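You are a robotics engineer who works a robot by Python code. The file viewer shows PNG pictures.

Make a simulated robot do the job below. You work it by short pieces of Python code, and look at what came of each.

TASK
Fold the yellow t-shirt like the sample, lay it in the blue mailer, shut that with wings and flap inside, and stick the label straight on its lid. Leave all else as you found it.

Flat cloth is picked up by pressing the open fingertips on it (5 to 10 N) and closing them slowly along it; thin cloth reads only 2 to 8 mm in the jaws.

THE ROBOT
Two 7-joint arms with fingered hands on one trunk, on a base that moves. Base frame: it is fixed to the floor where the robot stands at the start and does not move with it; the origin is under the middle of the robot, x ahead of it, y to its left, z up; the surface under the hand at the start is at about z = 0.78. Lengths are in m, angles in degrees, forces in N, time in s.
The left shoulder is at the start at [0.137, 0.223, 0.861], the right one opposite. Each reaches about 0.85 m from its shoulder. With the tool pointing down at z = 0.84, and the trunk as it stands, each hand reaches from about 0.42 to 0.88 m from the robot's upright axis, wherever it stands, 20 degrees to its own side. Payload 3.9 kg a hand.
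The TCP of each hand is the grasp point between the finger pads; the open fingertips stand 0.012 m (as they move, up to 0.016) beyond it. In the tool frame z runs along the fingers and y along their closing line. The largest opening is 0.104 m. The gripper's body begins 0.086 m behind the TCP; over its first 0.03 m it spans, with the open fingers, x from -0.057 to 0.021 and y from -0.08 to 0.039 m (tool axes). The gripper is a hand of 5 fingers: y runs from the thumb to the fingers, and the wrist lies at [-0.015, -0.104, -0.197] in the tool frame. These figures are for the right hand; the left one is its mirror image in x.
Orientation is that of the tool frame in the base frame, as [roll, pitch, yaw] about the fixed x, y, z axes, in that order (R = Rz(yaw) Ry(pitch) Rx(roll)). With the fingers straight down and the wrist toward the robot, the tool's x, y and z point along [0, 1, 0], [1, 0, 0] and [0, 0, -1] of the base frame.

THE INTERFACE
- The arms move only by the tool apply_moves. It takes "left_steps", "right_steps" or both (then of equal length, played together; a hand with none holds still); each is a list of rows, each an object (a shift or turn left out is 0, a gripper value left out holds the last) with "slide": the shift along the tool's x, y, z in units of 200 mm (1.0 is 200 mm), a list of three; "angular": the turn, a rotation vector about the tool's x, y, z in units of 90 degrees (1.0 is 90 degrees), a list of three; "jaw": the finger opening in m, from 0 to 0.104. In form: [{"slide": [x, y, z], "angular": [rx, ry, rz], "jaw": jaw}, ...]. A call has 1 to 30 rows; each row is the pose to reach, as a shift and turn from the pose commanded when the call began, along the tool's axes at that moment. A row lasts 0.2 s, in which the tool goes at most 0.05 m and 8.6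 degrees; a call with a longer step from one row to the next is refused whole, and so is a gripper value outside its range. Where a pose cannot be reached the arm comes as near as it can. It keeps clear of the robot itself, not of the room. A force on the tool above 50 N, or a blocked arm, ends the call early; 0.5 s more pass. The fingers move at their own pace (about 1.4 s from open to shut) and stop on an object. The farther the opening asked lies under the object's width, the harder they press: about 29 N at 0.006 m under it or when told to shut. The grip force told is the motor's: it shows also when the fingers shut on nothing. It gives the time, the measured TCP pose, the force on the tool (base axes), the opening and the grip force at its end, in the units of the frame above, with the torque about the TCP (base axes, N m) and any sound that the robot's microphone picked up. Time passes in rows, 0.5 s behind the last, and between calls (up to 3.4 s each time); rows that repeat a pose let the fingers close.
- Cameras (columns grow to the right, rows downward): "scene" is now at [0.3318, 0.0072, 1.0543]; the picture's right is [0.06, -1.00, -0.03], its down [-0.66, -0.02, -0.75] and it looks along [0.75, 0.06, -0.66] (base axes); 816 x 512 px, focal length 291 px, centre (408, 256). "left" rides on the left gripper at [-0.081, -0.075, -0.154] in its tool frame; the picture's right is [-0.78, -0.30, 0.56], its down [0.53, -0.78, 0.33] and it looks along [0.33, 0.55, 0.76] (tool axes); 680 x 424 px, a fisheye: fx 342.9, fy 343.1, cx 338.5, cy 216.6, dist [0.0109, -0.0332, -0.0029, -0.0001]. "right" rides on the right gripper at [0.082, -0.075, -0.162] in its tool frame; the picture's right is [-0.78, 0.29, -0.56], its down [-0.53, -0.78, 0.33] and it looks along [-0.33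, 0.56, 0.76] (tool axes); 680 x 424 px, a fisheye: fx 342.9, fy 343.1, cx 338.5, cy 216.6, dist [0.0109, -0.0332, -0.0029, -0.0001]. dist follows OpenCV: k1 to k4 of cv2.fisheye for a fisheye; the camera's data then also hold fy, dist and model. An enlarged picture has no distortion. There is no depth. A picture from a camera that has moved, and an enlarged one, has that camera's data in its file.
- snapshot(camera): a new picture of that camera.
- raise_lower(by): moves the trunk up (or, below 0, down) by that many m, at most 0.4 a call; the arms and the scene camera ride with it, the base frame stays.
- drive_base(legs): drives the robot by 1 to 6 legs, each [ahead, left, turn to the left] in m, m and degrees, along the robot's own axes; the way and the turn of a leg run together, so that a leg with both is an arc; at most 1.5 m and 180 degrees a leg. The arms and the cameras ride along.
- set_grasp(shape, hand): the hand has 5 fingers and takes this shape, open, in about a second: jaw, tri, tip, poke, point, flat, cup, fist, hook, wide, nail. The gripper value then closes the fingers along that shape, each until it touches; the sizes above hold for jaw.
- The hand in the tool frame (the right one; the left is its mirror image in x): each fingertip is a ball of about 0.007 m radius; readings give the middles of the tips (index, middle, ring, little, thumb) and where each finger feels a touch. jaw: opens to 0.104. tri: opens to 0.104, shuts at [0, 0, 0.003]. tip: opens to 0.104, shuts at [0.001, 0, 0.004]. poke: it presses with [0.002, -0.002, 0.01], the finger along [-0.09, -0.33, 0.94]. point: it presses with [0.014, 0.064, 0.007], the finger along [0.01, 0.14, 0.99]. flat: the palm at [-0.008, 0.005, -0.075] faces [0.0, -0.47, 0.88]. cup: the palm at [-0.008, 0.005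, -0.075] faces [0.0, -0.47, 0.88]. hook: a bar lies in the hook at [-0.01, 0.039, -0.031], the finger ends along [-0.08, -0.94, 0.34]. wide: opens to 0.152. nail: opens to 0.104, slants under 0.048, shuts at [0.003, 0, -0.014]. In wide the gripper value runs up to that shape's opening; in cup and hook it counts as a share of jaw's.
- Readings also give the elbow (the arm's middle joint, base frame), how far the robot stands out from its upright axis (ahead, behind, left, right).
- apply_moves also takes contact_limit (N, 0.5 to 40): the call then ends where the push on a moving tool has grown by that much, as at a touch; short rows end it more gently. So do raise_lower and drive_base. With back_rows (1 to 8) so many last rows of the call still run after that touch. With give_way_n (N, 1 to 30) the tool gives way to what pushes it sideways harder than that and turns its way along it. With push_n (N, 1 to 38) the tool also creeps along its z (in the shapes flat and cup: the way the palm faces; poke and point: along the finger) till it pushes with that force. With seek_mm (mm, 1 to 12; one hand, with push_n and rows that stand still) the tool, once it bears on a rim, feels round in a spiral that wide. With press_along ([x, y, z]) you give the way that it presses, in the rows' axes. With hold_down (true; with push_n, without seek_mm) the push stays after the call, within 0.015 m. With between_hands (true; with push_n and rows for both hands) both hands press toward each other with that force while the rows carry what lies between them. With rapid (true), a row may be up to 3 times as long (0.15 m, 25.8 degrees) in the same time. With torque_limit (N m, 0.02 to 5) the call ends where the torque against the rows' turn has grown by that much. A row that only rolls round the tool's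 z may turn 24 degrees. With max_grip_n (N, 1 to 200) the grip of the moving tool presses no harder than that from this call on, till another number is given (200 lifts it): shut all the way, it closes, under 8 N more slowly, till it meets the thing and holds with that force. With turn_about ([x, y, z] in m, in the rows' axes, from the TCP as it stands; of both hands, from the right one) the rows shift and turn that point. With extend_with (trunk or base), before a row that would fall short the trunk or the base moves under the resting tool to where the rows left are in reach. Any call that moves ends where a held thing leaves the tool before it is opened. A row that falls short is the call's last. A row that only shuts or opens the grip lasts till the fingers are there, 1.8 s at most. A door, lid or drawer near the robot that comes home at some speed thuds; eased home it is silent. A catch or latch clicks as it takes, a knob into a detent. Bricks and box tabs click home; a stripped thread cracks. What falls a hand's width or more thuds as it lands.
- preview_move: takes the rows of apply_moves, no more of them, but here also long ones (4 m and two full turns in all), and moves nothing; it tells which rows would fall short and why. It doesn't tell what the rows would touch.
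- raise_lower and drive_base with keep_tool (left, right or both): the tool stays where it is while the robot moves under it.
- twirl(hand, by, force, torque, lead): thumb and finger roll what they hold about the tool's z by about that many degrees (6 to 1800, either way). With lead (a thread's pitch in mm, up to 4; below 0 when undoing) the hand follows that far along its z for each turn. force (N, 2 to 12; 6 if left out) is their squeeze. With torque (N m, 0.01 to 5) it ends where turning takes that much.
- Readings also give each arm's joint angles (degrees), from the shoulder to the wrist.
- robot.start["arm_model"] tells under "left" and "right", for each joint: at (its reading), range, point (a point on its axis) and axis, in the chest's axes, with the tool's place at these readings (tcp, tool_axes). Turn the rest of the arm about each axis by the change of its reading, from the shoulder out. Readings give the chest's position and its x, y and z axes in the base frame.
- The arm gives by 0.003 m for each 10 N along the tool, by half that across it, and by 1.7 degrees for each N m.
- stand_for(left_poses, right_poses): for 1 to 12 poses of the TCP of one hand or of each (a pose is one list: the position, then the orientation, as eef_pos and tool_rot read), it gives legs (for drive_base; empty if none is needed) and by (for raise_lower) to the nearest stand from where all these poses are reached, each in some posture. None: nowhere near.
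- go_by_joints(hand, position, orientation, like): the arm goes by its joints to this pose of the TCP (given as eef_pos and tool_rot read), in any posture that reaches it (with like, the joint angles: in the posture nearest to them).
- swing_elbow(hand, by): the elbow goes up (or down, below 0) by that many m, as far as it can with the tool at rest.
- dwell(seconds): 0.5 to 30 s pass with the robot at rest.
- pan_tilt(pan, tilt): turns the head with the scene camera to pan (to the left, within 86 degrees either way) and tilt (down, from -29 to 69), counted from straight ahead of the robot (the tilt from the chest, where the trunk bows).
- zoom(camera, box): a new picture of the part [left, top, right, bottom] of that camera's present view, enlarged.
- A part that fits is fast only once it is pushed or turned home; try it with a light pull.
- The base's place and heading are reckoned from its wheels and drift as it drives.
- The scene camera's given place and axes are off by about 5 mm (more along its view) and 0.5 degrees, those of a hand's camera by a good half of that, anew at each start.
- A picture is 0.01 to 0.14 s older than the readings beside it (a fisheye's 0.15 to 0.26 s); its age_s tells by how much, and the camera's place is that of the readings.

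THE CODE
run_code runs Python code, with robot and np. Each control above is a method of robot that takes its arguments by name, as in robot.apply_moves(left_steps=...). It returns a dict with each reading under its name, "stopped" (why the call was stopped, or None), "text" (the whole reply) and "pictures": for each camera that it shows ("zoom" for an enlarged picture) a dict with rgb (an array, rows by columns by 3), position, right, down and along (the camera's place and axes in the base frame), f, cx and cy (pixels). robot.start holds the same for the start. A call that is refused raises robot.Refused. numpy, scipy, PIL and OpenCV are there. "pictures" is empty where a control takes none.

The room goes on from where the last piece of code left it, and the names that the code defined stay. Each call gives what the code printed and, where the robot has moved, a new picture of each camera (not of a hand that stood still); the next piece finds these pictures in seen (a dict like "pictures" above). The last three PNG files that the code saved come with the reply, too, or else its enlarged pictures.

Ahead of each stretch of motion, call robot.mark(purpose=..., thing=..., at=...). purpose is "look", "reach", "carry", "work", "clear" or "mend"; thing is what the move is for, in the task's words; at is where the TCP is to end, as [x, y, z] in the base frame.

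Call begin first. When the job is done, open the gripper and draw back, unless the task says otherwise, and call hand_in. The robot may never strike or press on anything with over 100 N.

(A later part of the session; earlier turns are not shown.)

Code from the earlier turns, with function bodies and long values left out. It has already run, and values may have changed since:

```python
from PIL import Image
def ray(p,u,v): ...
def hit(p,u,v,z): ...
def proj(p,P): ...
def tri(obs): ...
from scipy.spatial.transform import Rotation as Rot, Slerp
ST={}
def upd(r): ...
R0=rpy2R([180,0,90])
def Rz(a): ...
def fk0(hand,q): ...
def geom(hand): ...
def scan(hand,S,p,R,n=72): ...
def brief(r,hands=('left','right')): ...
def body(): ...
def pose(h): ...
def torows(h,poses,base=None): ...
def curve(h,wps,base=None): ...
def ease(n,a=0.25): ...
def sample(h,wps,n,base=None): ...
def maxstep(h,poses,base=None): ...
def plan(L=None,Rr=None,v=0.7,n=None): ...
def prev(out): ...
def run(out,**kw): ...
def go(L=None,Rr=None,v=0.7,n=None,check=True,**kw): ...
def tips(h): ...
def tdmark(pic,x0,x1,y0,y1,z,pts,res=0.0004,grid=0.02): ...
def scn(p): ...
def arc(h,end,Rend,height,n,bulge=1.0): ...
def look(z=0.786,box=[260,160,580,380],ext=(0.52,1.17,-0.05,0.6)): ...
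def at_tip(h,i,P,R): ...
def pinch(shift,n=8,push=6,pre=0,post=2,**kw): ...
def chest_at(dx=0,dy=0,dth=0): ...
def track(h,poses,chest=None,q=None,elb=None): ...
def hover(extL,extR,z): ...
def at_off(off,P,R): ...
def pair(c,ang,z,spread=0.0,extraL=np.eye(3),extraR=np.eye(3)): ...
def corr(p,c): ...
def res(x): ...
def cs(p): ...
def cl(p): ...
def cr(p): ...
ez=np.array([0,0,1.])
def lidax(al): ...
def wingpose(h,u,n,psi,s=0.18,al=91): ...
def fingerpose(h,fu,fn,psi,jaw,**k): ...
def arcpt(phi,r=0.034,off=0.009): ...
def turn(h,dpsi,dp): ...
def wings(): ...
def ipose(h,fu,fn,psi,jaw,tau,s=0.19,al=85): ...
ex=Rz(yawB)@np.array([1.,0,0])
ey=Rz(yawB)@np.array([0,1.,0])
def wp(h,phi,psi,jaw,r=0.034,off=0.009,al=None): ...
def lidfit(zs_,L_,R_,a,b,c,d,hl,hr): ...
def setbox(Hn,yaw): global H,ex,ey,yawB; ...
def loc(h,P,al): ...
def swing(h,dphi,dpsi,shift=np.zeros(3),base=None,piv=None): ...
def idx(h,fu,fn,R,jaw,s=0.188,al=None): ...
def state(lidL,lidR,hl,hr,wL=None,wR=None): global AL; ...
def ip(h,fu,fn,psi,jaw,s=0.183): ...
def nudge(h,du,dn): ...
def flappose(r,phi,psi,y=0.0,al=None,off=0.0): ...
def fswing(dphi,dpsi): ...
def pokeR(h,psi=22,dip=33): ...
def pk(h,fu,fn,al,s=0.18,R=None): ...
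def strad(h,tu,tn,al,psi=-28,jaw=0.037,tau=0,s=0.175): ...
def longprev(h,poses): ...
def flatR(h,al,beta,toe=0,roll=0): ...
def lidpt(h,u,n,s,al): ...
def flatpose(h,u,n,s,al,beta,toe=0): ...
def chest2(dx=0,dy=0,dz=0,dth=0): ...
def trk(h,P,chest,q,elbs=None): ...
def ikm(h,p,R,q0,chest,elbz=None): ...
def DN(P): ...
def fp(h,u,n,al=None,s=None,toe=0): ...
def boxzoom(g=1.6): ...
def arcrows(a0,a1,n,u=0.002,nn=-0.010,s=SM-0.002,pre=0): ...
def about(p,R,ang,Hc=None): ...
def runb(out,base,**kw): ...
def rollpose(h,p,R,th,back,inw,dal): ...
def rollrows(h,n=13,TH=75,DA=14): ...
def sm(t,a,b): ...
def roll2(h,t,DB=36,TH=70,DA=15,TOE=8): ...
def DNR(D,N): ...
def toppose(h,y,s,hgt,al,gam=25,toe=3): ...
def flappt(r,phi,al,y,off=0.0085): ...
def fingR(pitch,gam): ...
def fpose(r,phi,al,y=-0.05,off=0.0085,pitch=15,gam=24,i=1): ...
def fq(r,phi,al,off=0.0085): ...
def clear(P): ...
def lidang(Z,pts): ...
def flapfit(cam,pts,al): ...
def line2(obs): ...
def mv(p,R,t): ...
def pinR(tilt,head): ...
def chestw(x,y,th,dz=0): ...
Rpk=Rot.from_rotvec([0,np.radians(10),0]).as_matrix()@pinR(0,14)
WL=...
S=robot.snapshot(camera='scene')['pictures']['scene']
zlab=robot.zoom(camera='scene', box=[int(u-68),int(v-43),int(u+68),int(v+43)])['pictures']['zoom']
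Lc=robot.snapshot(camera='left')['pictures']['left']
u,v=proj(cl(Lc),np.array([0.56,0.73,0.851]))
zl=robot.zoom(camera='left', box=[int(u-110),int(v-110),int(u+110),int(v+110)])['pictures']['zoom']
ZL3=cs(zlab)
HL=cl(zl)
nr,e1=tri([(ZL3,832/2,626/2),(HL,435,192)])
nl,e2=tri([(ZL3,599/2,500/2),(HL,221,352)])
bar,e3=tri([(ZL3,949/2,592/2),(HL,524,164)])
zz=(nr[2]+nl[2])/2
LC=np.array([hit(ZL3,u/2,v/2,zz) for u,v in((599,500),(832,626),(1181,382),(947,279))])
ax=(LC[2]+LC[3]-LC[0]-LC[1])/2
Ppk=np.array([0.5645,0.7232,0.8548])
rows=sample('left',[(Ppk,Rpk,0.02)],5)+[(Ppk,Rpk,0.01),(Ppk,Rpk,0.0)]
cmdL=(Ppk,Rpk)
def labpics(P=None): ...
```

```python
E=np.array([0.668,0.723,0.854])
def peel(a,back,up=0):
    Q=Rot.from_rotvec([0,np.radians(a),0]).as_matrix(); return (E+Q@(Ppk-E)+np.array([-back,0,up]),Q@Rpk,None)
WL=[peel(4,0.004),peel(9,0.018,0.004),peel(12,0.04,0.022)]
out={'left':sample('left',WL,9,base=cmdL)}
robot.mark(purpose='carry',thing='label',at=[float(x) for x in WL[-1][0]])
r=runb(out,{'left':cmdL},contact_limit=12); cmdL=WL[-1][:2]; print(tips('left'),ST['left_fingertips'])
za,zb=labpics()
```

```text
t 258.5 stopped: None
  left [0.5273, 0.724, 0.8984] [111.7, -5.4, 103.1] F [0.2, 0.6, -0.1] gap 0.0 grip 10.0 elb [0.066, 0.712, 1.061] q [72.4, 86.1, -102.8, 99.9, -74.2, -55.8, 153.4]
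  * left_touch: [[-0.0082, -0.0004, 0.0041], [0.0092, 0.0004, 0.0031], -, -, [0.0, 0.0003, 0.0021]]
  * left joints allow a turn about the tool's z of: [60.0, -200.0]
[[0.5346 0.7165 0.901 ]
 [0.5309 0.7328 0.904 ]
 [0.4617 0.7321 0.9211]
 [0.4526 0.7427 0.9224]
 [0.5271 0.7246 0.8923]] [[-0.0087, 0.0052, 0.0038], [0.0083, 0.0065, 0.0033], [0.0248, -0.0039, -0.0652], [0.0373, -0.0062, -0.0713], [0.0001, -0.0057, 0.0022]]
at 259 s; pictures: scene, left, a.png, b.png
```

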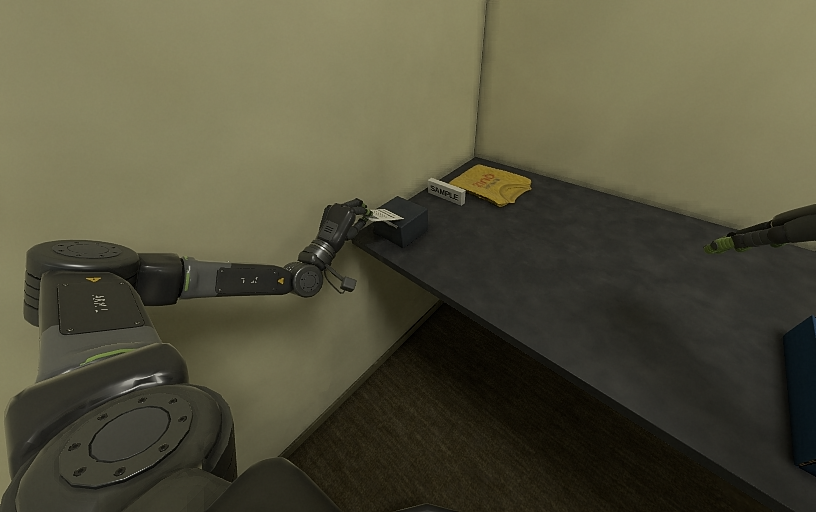

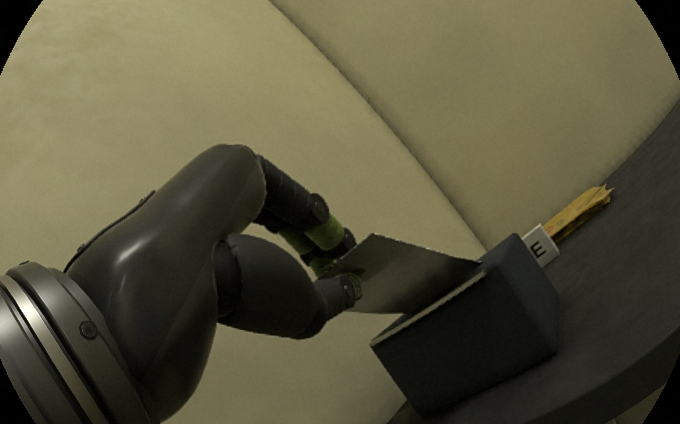

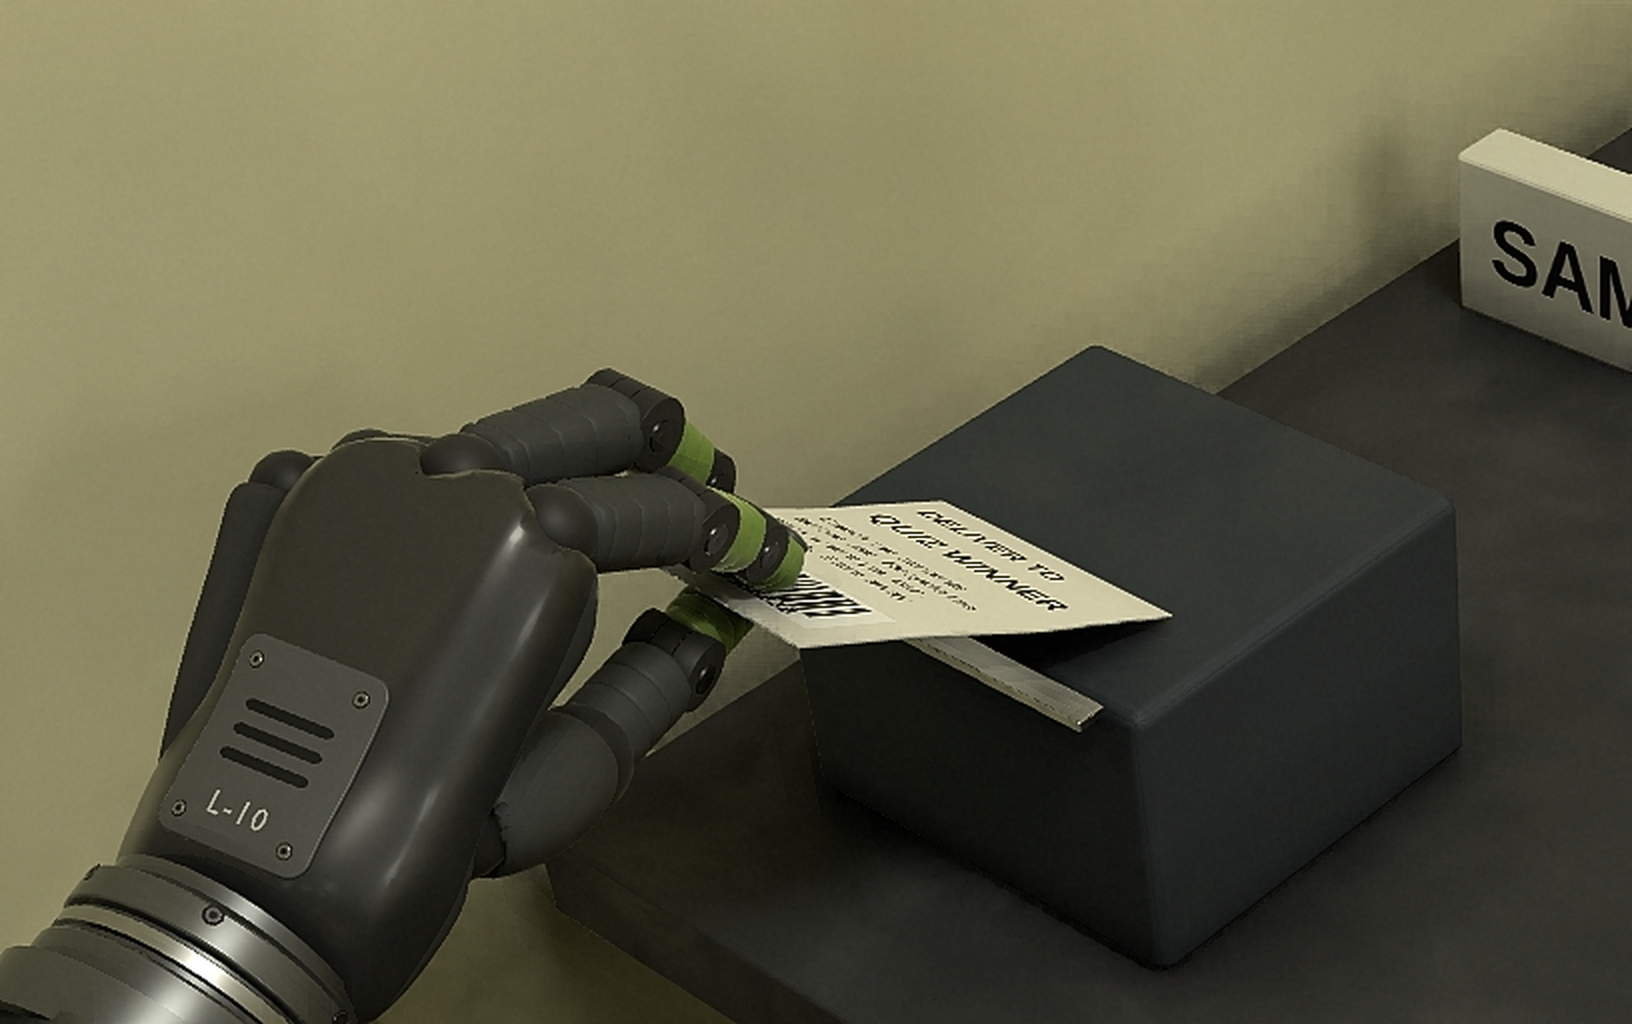

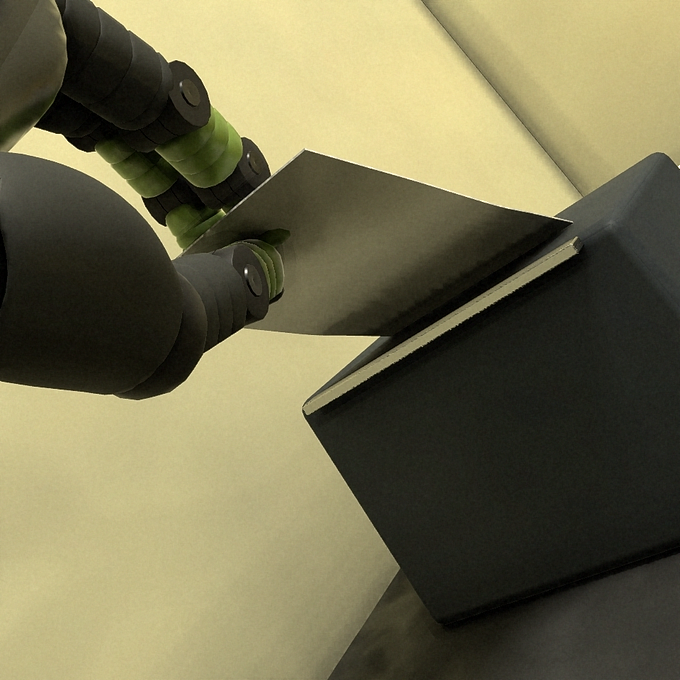

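```python
p,R=cmdL
Rc_=Rz(7.4-10+2.8)@R
WL=[(p+np.array([-0.015,-0.02,0.06]),R,None),(np.array([0.53,0.55,0.985]),R,None),(np.array([0.585,0.27,0.97]),Rc_,None)]
out={'left':sample('left',WL,15,base=cmdL)}; print(maxstep('left',out['left'])); r=prev(out)
if 'every row is in reach' in r['text']:
    robot.mark(purpose='carry',thing='label',at=[0.665,-0.24,0.885])
    r=runb(out,{'left':cmdL}); cmdL=WL[-1][:2]
    za,zb=labpics()
```

```text
0.9614656759105855
preview: every row is in reach
left fingertips at the last pose, as now bent (base frame): [[0.593, 0.263, 0.973], [0.589, 0.279, 0.976], [0.52, 0.277, 0.992], [0.511, 0.288, 0.994], [0.586, 0.27, 0.964]]
t 262.6 stopped: None
  left [0.5876, 0.2701, 0.9687] [111.7, -5.5, 103.3] F [-0.3, 0.8, 0.0] gap 0.0 grip 10.1 elb [0.342, 0.537, 0.976] q [77.5, 24.4, -96.7, 118.7, -37.8, -101.4, 85.4]
  * left_touch: [[-0.0097, -0.0015, 0.0034], [0.0097, 0.0012, 0.0034], -, -, [-0.0013, -0.0014, 0.0032]]
  * left joints allow a turn about the tool's z of: [140.0, -90.0]
at 263 s; pictures: scene, left, a.png, b.png
```

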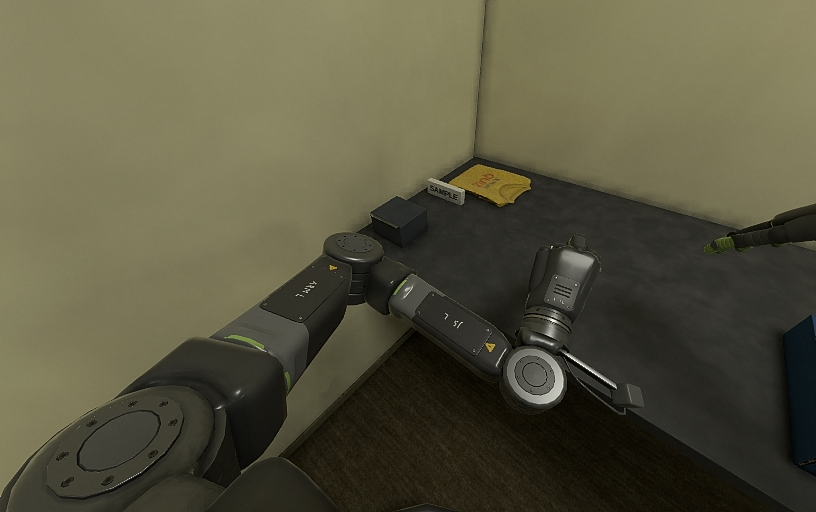

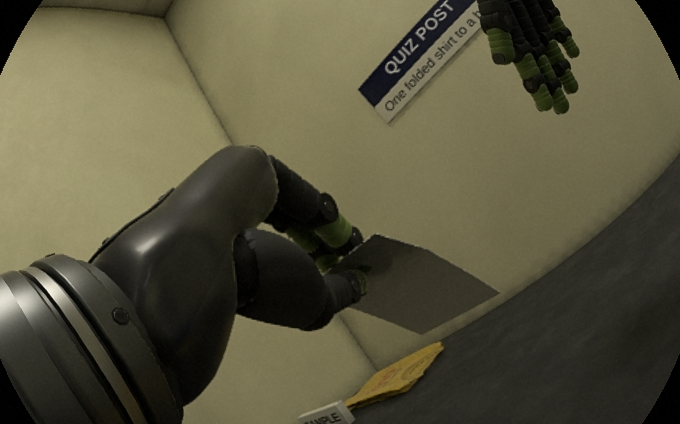

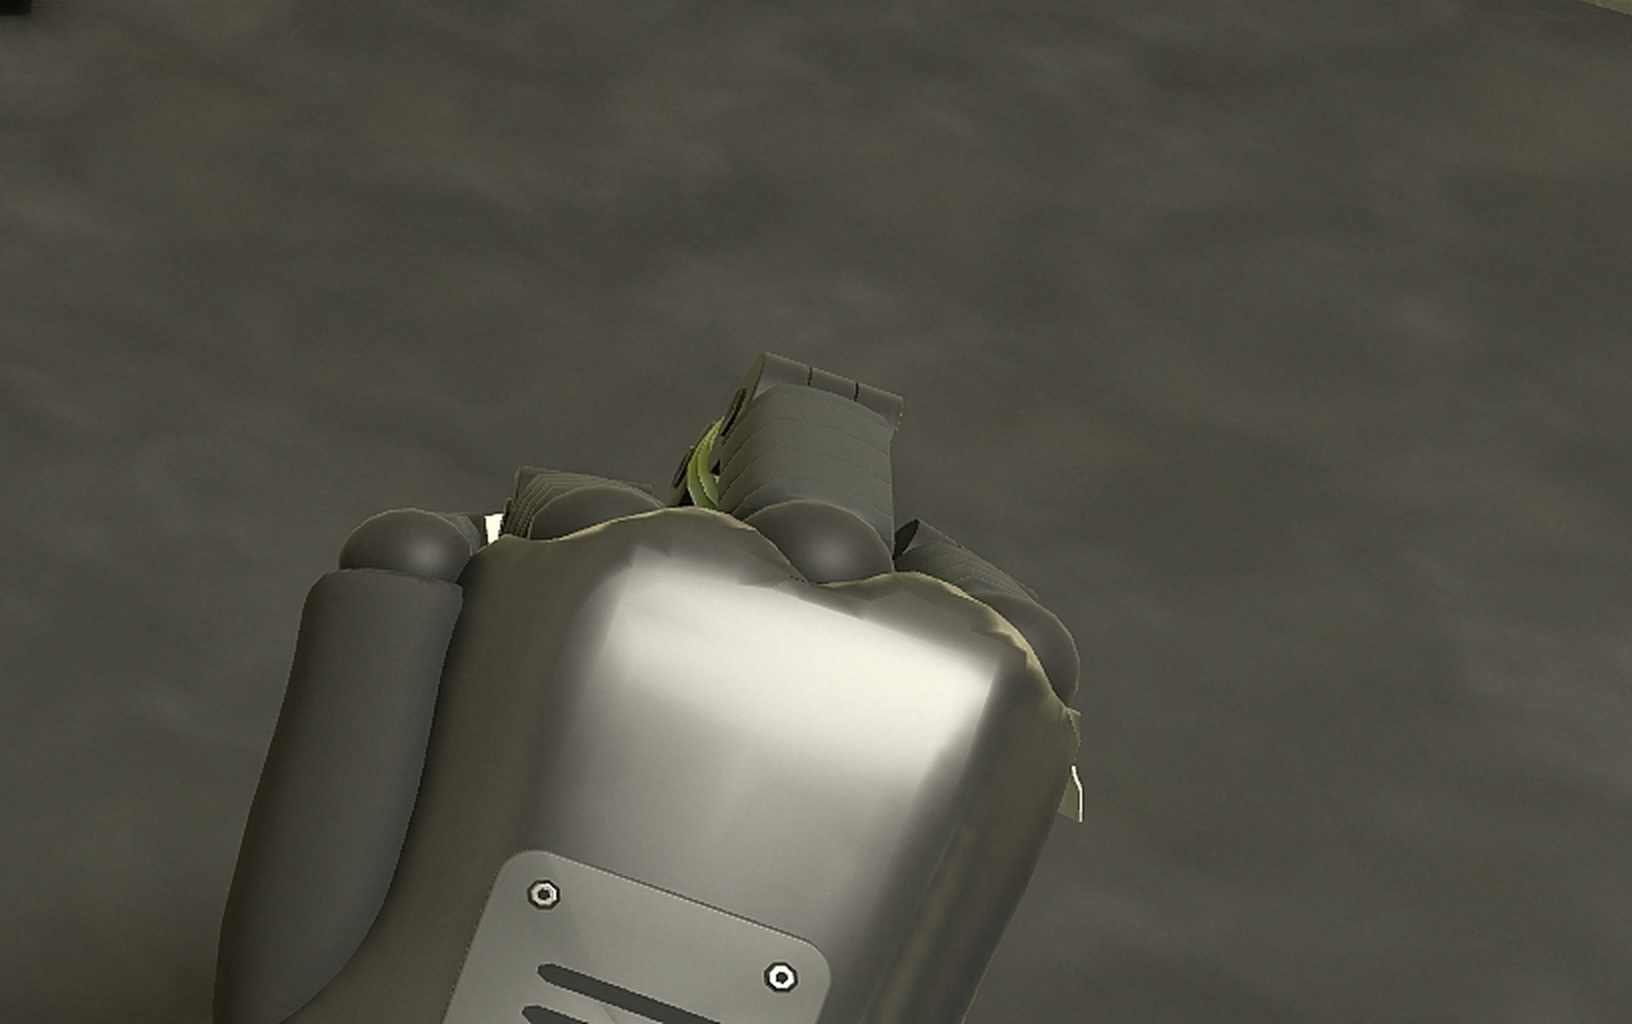

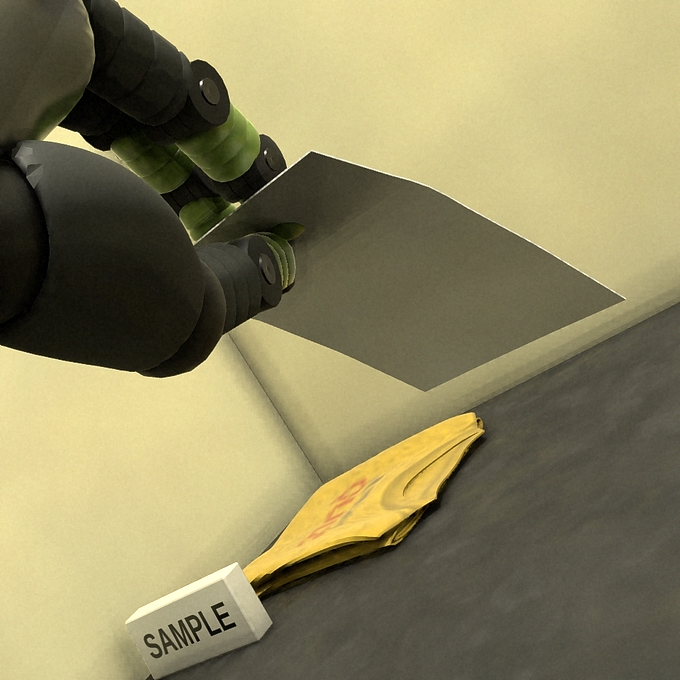

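```python
robot.mark(purpose='carry',thing='label',at=[0.665,-0.24,0.885])
r=robot.pan_tilt(pan=-12,tilt=40); upd(r)
S=robot.snapshot(camera='scene')['pictures']['scene']; Image.fromarray(np.asarray(S['rgb'])).point(lambda v:min(255,int(v*1.4))).resize((1632,1024),Image.LANCZOS).save('a.png')
```

```text
at 264 s; pictures: scene, a.png
```

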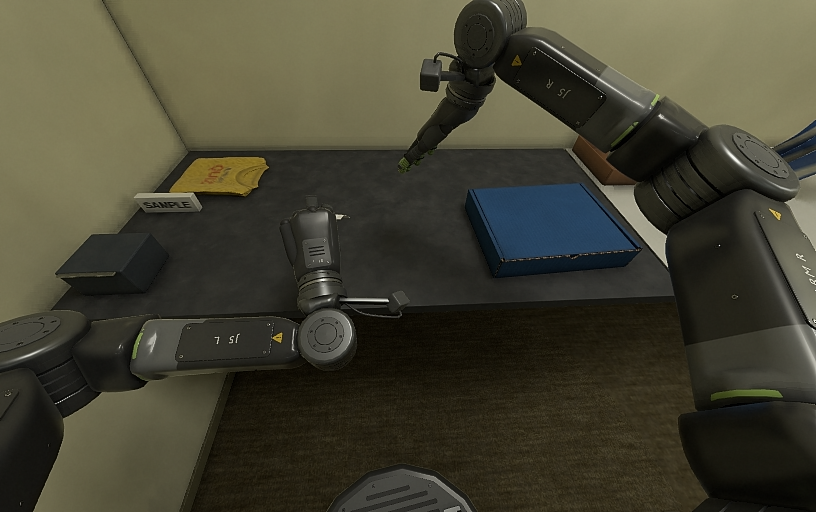

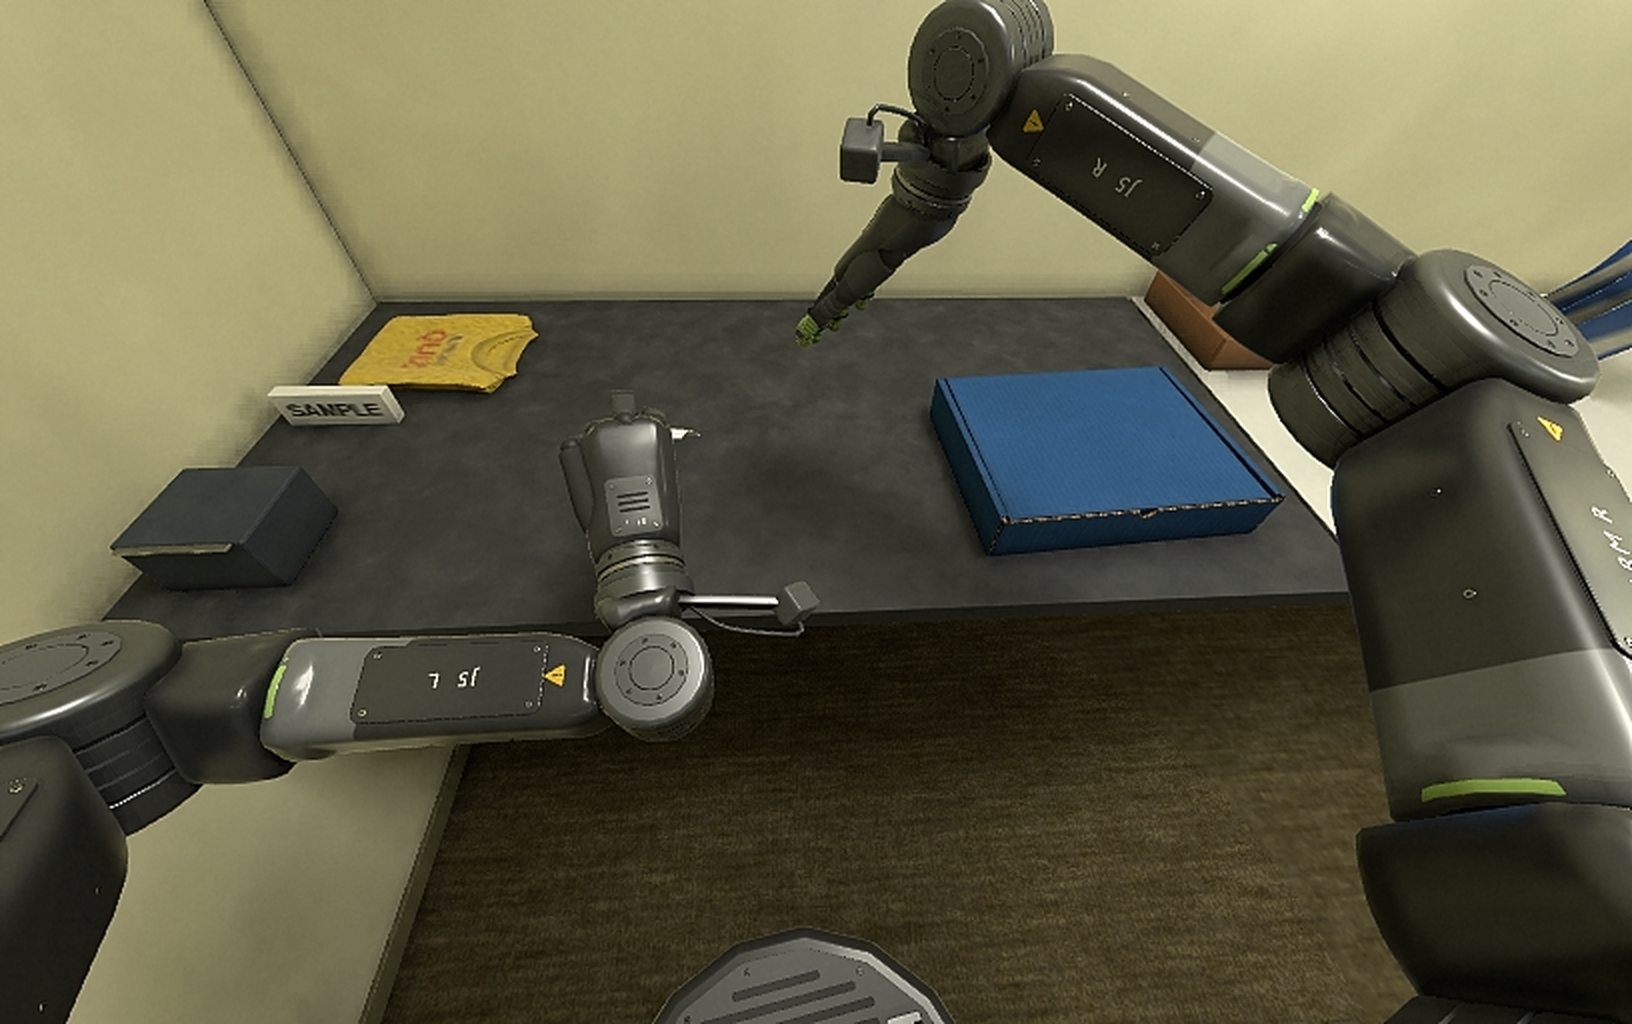

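```python
robot.mark(purpose='carry',thing='label',at=[0.665,-0.24,0.885])
r=robot.drive_base(legs=[[-0.035,-0.555,4.6]]); brief(r); body()
S=robot.snapshot(camera='scene')['pictures']['scene']; u,v=proj(cs(S),np.array([0.70,-0.24,0.85])); print(u,v)
zs=robot.zoom(camera='scene', box=[int(u-136),int(v-80),int(u+136),int(v+90)])['pictures']['zoom']; Image.fromarray(np.asarray(zs['rgb'])).point(lambda v:min(255,int(v*1.5))).resize((1632,1024),Image.LANCZOS).save('a.png')
zb=robot.zoom(camera='left', box=[290,190,540,424])['pictures']['zoom']; Image.fromarray(np.asarray(zb['rgb'])).point(lambda v:min(255,int(v*1.6))).save('b.png')
```

```text
t 267.6 stopped: None
  left [0.633, -0.2378, 0.9688] [111.8, -5.4, 107.9] F [0.1, 0.9, -0.3] gap 0.0 grip 10.3 elb [0.366, 0.007, 0.976] q [77.5, 24.6, -96.6, 118.8, -37.8, -101.3, 85.4]
  right [0.6971, -0.4587, 1.0006] [-158.0, 0.1, 136.3] F [-0.1, 0.0, 0.0] gap 0.0 grip 0.0 elb [0.508, -0.709, 1.127] q [105.5, 33.8, -77.1, 75.6, -89.9, 93.7, -172.0]
  * left_touch: [[-0.0072, -0.0015, 0.003], [0.0105, 0.0012, 0.0035], -, -, [0.0, -0.0014, 0.0031]]
{'robot x, y, heading': [0.1112, -0.3965, 11.9], 'chest position': [0.118, -0.3927, 1.0865], 'chest axes': [[0.9705, 0.2033, -0.1294], [-0.2051, 0.9787, -0.0006], [0.1265, 0.0272, 0.9916]], 'trunk travel left (down, up)': [-0.203, 0.188], 'stands out': [0.67, 0.41, 0.4, 0.46], 'head pan, tilt': [-12.0, 40.1]}
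337.27660390218045 238.43587076468486
at 268 s; pictures: scene, right, left, a.png, b.png
```

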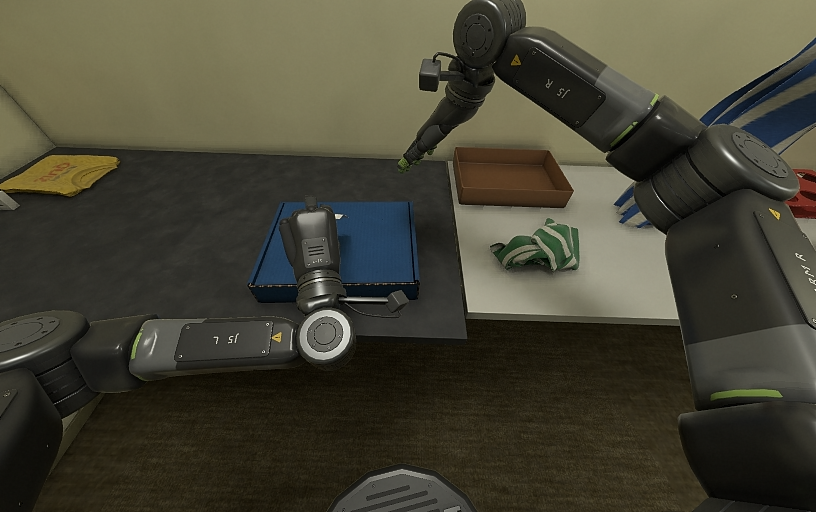

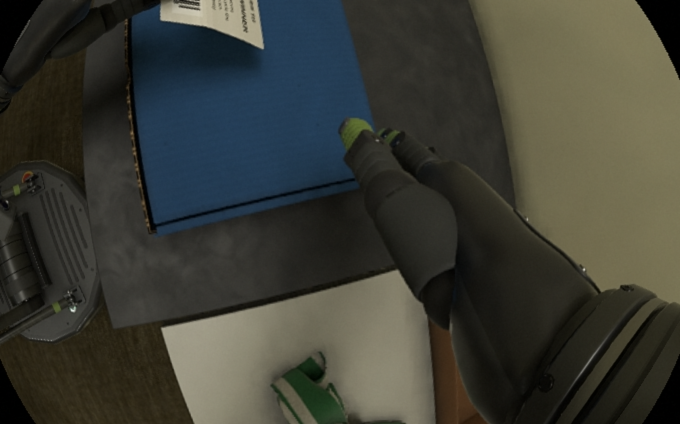

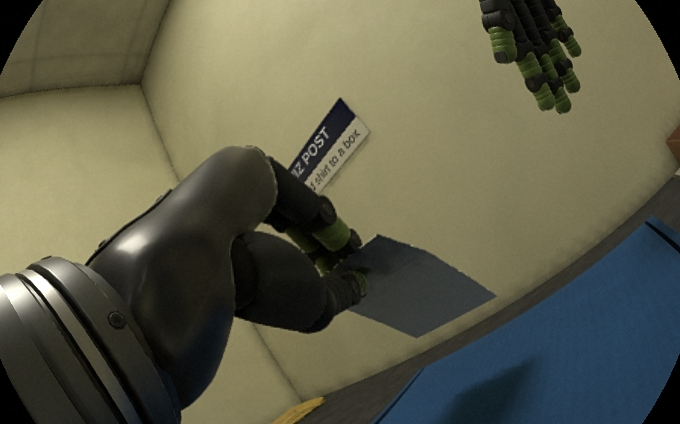

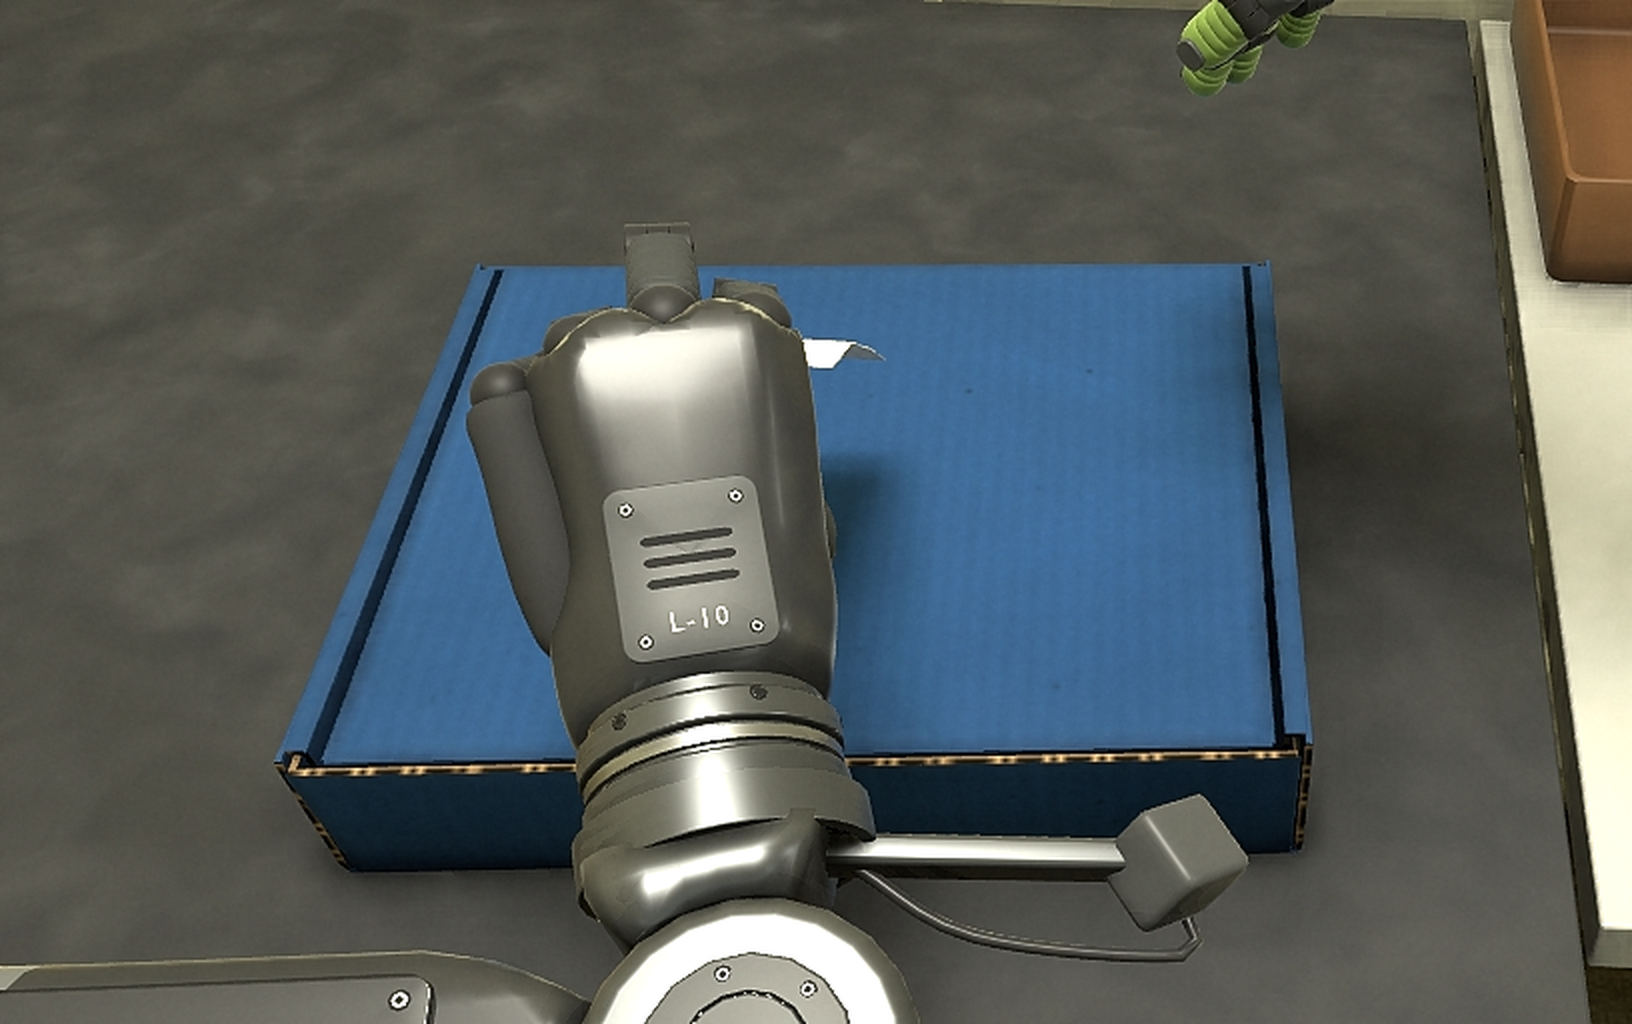

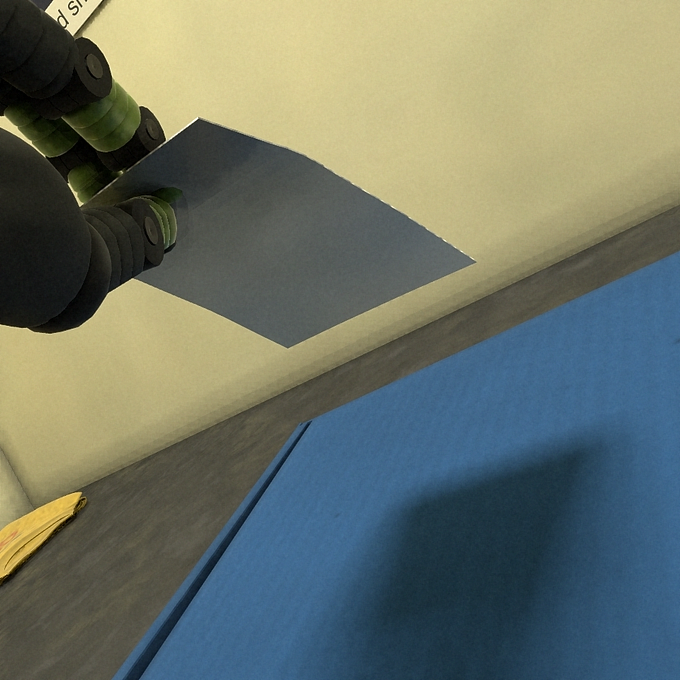

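```python
Z=cs(zs); HL=cl(zb)
zr=robot.zoom(camera='right', box=[130,0,300,110])['pictures']['zoom']; Image.fromarray(np.asarray(zr['rgb'])).point(lambda v:min(255,int(v*1.3))).save('c.png')
Rc=robot.snapshot(camera='right')['pictures']['right']
C4=np.array([hit(Z,u/2,v/2,0.8455) for u,v in((276,765),(1313,745),(1270,262),(477,264))]); print(np.round(C4,4))
d_=C4[0]-C4[1]+C4[3]-C4[2]; d2=C4[3]-C4[0]+C4[2]-C4[1]
print('cen',C4.mean(0),'yaw',np.degrees(np.arctan2(-d_[0],d_[1])),np.degrees(np.arctan2(d2[1],d2[0])))
nr,e1=tri([(Z,835/2,368/2),(HL,198,119),(cr(Rc),161,20)]); fr,e2=tri([(Z,885/2,360/2),(HL,475,262),(cr(Rc),263,49)])
print(nr,e1,fr,e2,np.linalg.norm(fr-nr),'side yaw',np.degrees(np.arctan2((fr-nr)[1],(fr-nr)[0])))
o,d=ray(HL,289,348); b=d@(fr-o); disc=np.sqrt(0.077**2-(np.linalg.norm(fr-o)**2-b*b)); fl=o+d*(b+disc); print('far left',fl,'edge yaw',np.degrees(np.arctan2(-(fl-fr)[0],(fl-fr)[1])),'roll',np.degrees(np.arcsin((fl-fr)[2]/0.077)))
print(tips('left')[[0,1,4]])
```

```text
[[ 0.5744 -0.0893  0.8455]
 [ 0.5876 -0.4172  0.8455]
 [ 0.8434 -0.4068  0.8455]
 [ 0.832  -0.0776  0.8455]]
cen [ 0.7094 -0.2477  0.8455] yaw 2.1427350510917256 2.4622768418362964
[ 0.6218 -0.2764  0.9736] [0.0008004548846824205, 0.0017342403482188665, 0.0015577533676890381] [ 0.7082 -0.2706  0.9024] [0.0007342138908373733, 0.00203664680659274, 0.0013458393549549503] 0.11215738881378481 side yaw 3.893962481072434
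far left [ 0.7122 -0.1937  0.9043] edge yaw -2.9047531103717055 roll 1.374984262749925
[[ 0.641  -0.2441  0.97  ]
 [ 0.636  -0.2279  0.9745]
 [ 0.6327 -0.2372  0.9627]]
at 268 s; pictures: c.png
```

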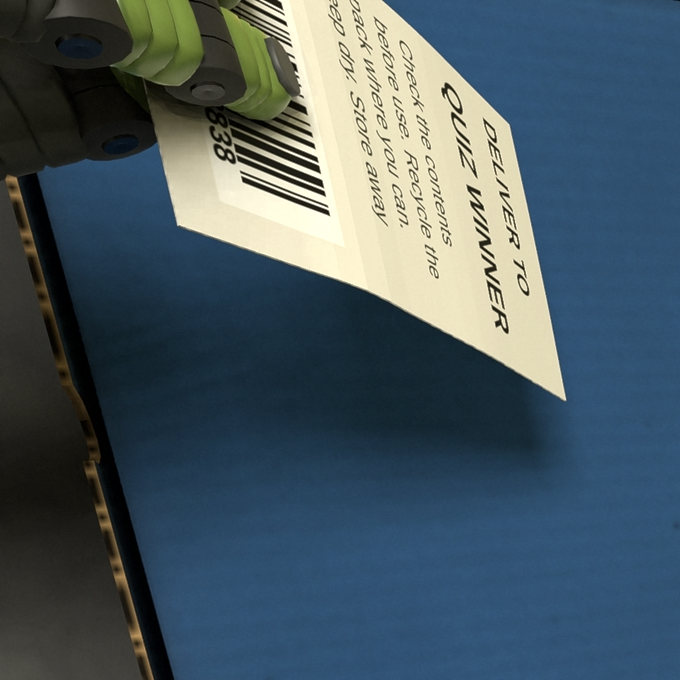

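```python
HR=cr(zr)
nr,e1=tri([(Z,835/2,368/2),(HL,198,119),(HR,177,225)]); fr,e2=tri([(Z,885/2,360/2),(HL,475,262),(HR,566,400)])
nr2,_=tri([(HL,198,119),(HR,177,225)]); fr2,_=tri([(HL,475,262),(HR,566,400)]); fl2,e3=tri([(HL,289,348),(HR,510,125)]); kn,e4=tri([(HL,305,154),(HR,367,291)])
print(nr,e1,fr,e2); print(nr2,fr2,fl2,e3,kn,e4)
w=fl2-fr2; print('width',np.linalg.norm(w),'edge yaw',np.degrees(np.arctan2(-w[0],w[1])),'roll',np.degrees(np.arcsin(w[2]/np.linalg.norm(w))))
for a,b in((nr2,kn),(kn,fr2),(nr2,fr2)):
    d=b-a; print('len %.4f yaw %.1f pitch %.1f'%(np.linalg.norm(d),np.degrees(np.arctan2(d[1],d[0])),np.degrees(np.arcsin(d[2]/np.linalg.norm(d)))))
# mailer's front rim in the right camera, as a check of that camera's yaw
a=hit(HR,12,180,0.8455); b=hit(HR,143,672,0.8455); print('rim',a,b,np.degrees(np.arctan2(-(a-b)[0],(a-b)[1])))
# lid height: lid's front-left and front-right corners
print(hit(Z,325/2,762/2,0.843),hit(Z,1275/2,745/2,0.843))
P,e=tri([(Z,1275/2,745/2),(cr(Rc),157,223)]); print('lid FR',P,e); P,e=tri([(Z,1313/2,745/2),(cr(Rc),150,233)]); print('wall FR',P,e)
```

```text
[ 0.6215 -0.2766  0.9737] [0.0006743593760847647, 0.0017912274475131004, 0.0015262995196281331] [ 0.7091 -0.2705  0.902 ] [0.0008313077477170981, 0.0017192100240010259, 0.0009224109508854477]
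[ 0.6218 -0.2768  0.9741] [ 0.709  -0.2711  0.9022] [ 0.7077 -0.1953  0.9057] [0.0015409859306192086, 0.001540985930619156] [ 0.6547 -0.2756  0.9552] [0.0018125150673676804, 0.001812515067367925]
width 0.07583921825500069 edge yaw 0.928857975663221 roll 2.5808122372514015
len 0.0380 yaw 2.1 pitch -29.9
len 0.0759 yaw 4.8 pitch -44.2
len 0.1131 yaw 3.8 pitch -39.4
rim [ 0.5754 -0.181   0.8455] [ 0.5798 -0.3243  0.8455] 1.7539336888450052
[ 0.5777 -0.1025  0.843 ] [ 0.5893 -0.405   0.843 ]
lid FR [ 0.5918 -0.4035  0.8399] [0.001627234375498649, 0.0016272343754986608]
wall FR [ 0.5843 -0.4133  0.8502] [0.0035598938908204506, 0.003559893890820435]
at 268 s; pictures: none, as the robot has not moved
```

```python
Lc=robot.snapshot(camera='left')['pictures']['left']; p,R=pose('left')
TH=[]
for (u,v),xx in(((312,332),-0.012),((325,325),-0.01),((345,308),-0.004),((245,316),-0.02),((280,327),-0.016)):
    o,d=ray(cl(Lc),u,v); ot=R.T@(o-p); dt=R.T@d; t=(xx-ot[0])/dt[0]; TH.append(ot+t*dt)
TH=np.array(TH); print(np.round(TH,4))
setbox(np.r_[((C4[2]+C4[3])/2)[:2],0.8455],2.2); cenB=C4.mean(0); ZL_=0.844
w0=Rz(1.3)@np.array([0,np.cos(np.radians(2.3)),np.sin(np.radians(2.3))])
Qa=Rot.from_rotvec(np.cross(w0,ey)).as_matrix(); R1=Qa@R
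farmid=(fr2+fl2)/2; nearmid=nr2+w0*0.0385
off_far=R.T@(farmid-p); off_near=R.T@(nearmid-p); print(off_far,off_near)
Ft=cenB+ex*0.0565; Ft[2]=ZL_
def tiltR(a): return Rot.from_rotvec(ey*np.radians(a)).as_matrix()@R1
def lay(hn,chord,a):
    N_=Ft-ex*np.sqrt(chord**2-hn**2)+ez*hn; Rr=tiltR(a); return (N_-Rr@off_near,Rr,None)
touch=(Ft+ez*0.0005-R1@off_far,R1,None); above=(touch[0]+ez*0.015,R1,None)
steps=[above,touch,lay(0.058,0.1135,1),lay(0.046,0.1135,2),lay(0.037,0.113,3)]
for s_ in steps: print(np.round(s_[0],4),np.round((TH@s_[1].T+s_[0])[:,2]-ZL_,4))
print(longprev('left',steps)); track('left',[s_[:2] for s_ in steps])
```

```text
[[-0.012  -0.0438 -0.0651]
 [-0.01   -0.039  -0.0526]
 [-0.004  -0.0244 -0.0217]
 [-0.02   -0.0464 -0.103 ]
 [-0.016  -0.0458 -0.0859]]
[-0.0248 -0.0311  0.0912] [ 0.0038  0.0017 -0.0132]
[ 0.6904 -0.2487  0.9244] [0.0641 0.0639 0.0659 0.0757 0.07  ]
[ 0.6904 -0.2487  0.9094] [0.0491 0.0489 0.0509 0.0607 0.055 ]
[ 0.6803 -0.2488  0.8949] [0.0359 0.0355 0.037  0.048  0.0421]
[ 0.674  -0.2491  0.8827] [0.0249 0.0243 0.0253 0.0376 0.0314]
[ 0.6708 -0.2492  0.8735] [0.0169 0.0161 0.0165 0.0302 0.0238]
every row is in reach
left [ 0.69  -0.249  0.924] err 0.000 0.0 [ 75.  19. -96. 101. -38. -94.  95.] elb [ 0.38 -0.02  0.96] wr [ 0.47 -0.3   0.9 ]
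left [ 0.69  -0.249  0.909] err 0.000 0.0 [ 73.  18. -97. 100. -39. -94.  96.] elb [ 0.37 -0.03  0.95] wr [ 0.47 -0.3   0.89]
left [ 0.68  -0.249  0.895] err 0.000 0.0 [ 72.  19. -98. 101. -40. -95.  96.] elb [ 0.37 -0.02  0.94] wr [ 0.46 -0.31  0.88]
left [ 0.674 -0.249  0.883] err 0.000 0.0 [ 71.  19. -99. 101. -40. -95.  96.] elb [ 0.37 -0.02  0.94] wr [ 0.46 -0.31  0.87]
left [ 0.671 -0.249  0.874] err 0.000 0.0 [ 70.  19. -99. 101. -40. -95.  97.] elb [ 0.36 -0.02  0.93] wr [ 0.45 -0.31  0.86]
at 268 s; pictures: scene
```

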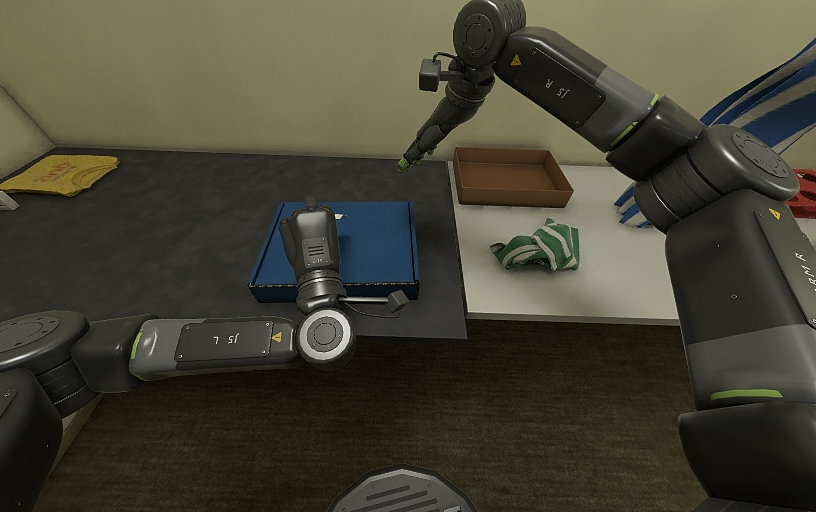

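```python
robot.mark(purpose='carry',thing='label',at=[float(x) for x in steps[-1][0]])
r=robot.set_grasp(shape='poke',hand='right'); upd(r); print(ST['right_fingertips'])
PK=np.array([0.002,-0.002,0.010]); Rp=Rz(20)@R0
def pokepose(xr,yr,h,R=None):
    R=Rp if R is None else R
    P=cenB+ex*xr+ey*yr; P[2]=ZL_+h; return (P-R@PK,R,None)
hovR=pokepose(0.05,-0.02,0.085)
out=plan(L=[above],Rr=[hovR],v=0.5); r=prev(out)
print(longprev('right',[hovR,pokepose(0.04,0,0.0),pokepose(-0.05,0,0.0)]))
if 'every row is in reach' in r['text']:
    r=run(out); cmdL=above[:2]; cmdR=hovR[:2]
    def lidpics(g=1.4):
        S=robot.snapshot(camera='scene')['pictures']['scene']; u,v=proj(cs(S),cenB)
        zs=robot.zoom(camera='scene', box=[int(u-104),int(v-60),int(u+104),int(v+70)])['pictures']['zoom']; Image.fromarray(np.asarray(zs['rgb'])).point(lambda v:min(255,int(v*g))).resize((1632,1024),Image.LANCZOS).save('a.png'); return zs
    zs=lidpics()
    zb=robot.zoom(camera='left', box=[290,190,540,424])['pictures']['zoom']; Image.fromarray(np.asarray(zb['rgb'])).point(lambda v:min(255,int(v*1.6))).save('b.png')
    Rc=robot.snapshot(camera='right')['pictures']['right']; u,v=proj(cr(Rc),cenB+ez*0.03); print(u,v)
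    zr=robot.zoom(camera='right', box=[int(u-130),int(max(0,v-130)),int(u+130),int(min(424,v+130))])['pictures']['zoom']; Image.fromarray(np.asarray(zr['rgb'])).point(lambda v:min(255,int(v*1.3))).save('c.png')
```

```text
[[0.0021, 0.0048, 0.0033], [-0.0096, -0.0036, -0.0445], [-0.0249, -0.0071, -0.0522], [-0.0377, -0.0092, -0.0558], [0.0104, -0.0003, -0.0385]]
preview: every row is in reach
left fingertips at the last pose, as now bent (base frame): [[0.698, -0.255, 0.926], [0.692, -0.239, 0.929], [0.623, -0.247, 0.947], [0.614, -0.237, 0.948], [0.69, -0.249, 0.918]]
right fingertips at the last pose, as now bent (base frame): [[0.766, -0.263, 0.935], [0.763, -0.276, 0.984], [0.764, -0.292, 0.991], [0.767, -0.305, 0.995], [0.759, -0.257, 0.978]]
right hand would fall short: row 3 (row 3: the arm would meet the other arm; short by 0.055 m and 0.0 degrees; the last pose is in reach with the trunk moved by -0.05 m; with extend_with the robot looks for a place from which the rows are in reach)
t 271.9 stopped: None
  left [0.6904, -0.2484, 0.9245] [112.4, -3.3, 108.4] F [-0.2, 0.8, 0.2] gap 0.0 grip 9.7 elb [0.375, -0.021, 0.956] q [74.3, 19.1, -96.2, 102.4, -38.8, -94.0, 93.9]
  right [0.7629, -0.2665, 0.9392] [179.9, 0.1, 109.9] F [-0.2, -0.1, 0.0] gap 0.0 grip 0.0 elb [0.527, -0.583, 1.101] q [100.4, 11.7, -84.2, 66.0, -117.5, 71.6, -130.8]
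  * left_touch: [[-0.0069, -0.0011, 0.0031], [0.0096, 0.0009, 0.0034], -, -, [-0.0006, -0.0019, 0.0027]]
  * left joints allow a turn about the tool's z of: [130.0, -110.0]
  * right joints allow a turn about the tool's z of: [60.0, -30.0]
215.93885632276684 332.54827799365177
at 272 s; pictures: scene, right, left, a.png, b.png, c.png
```

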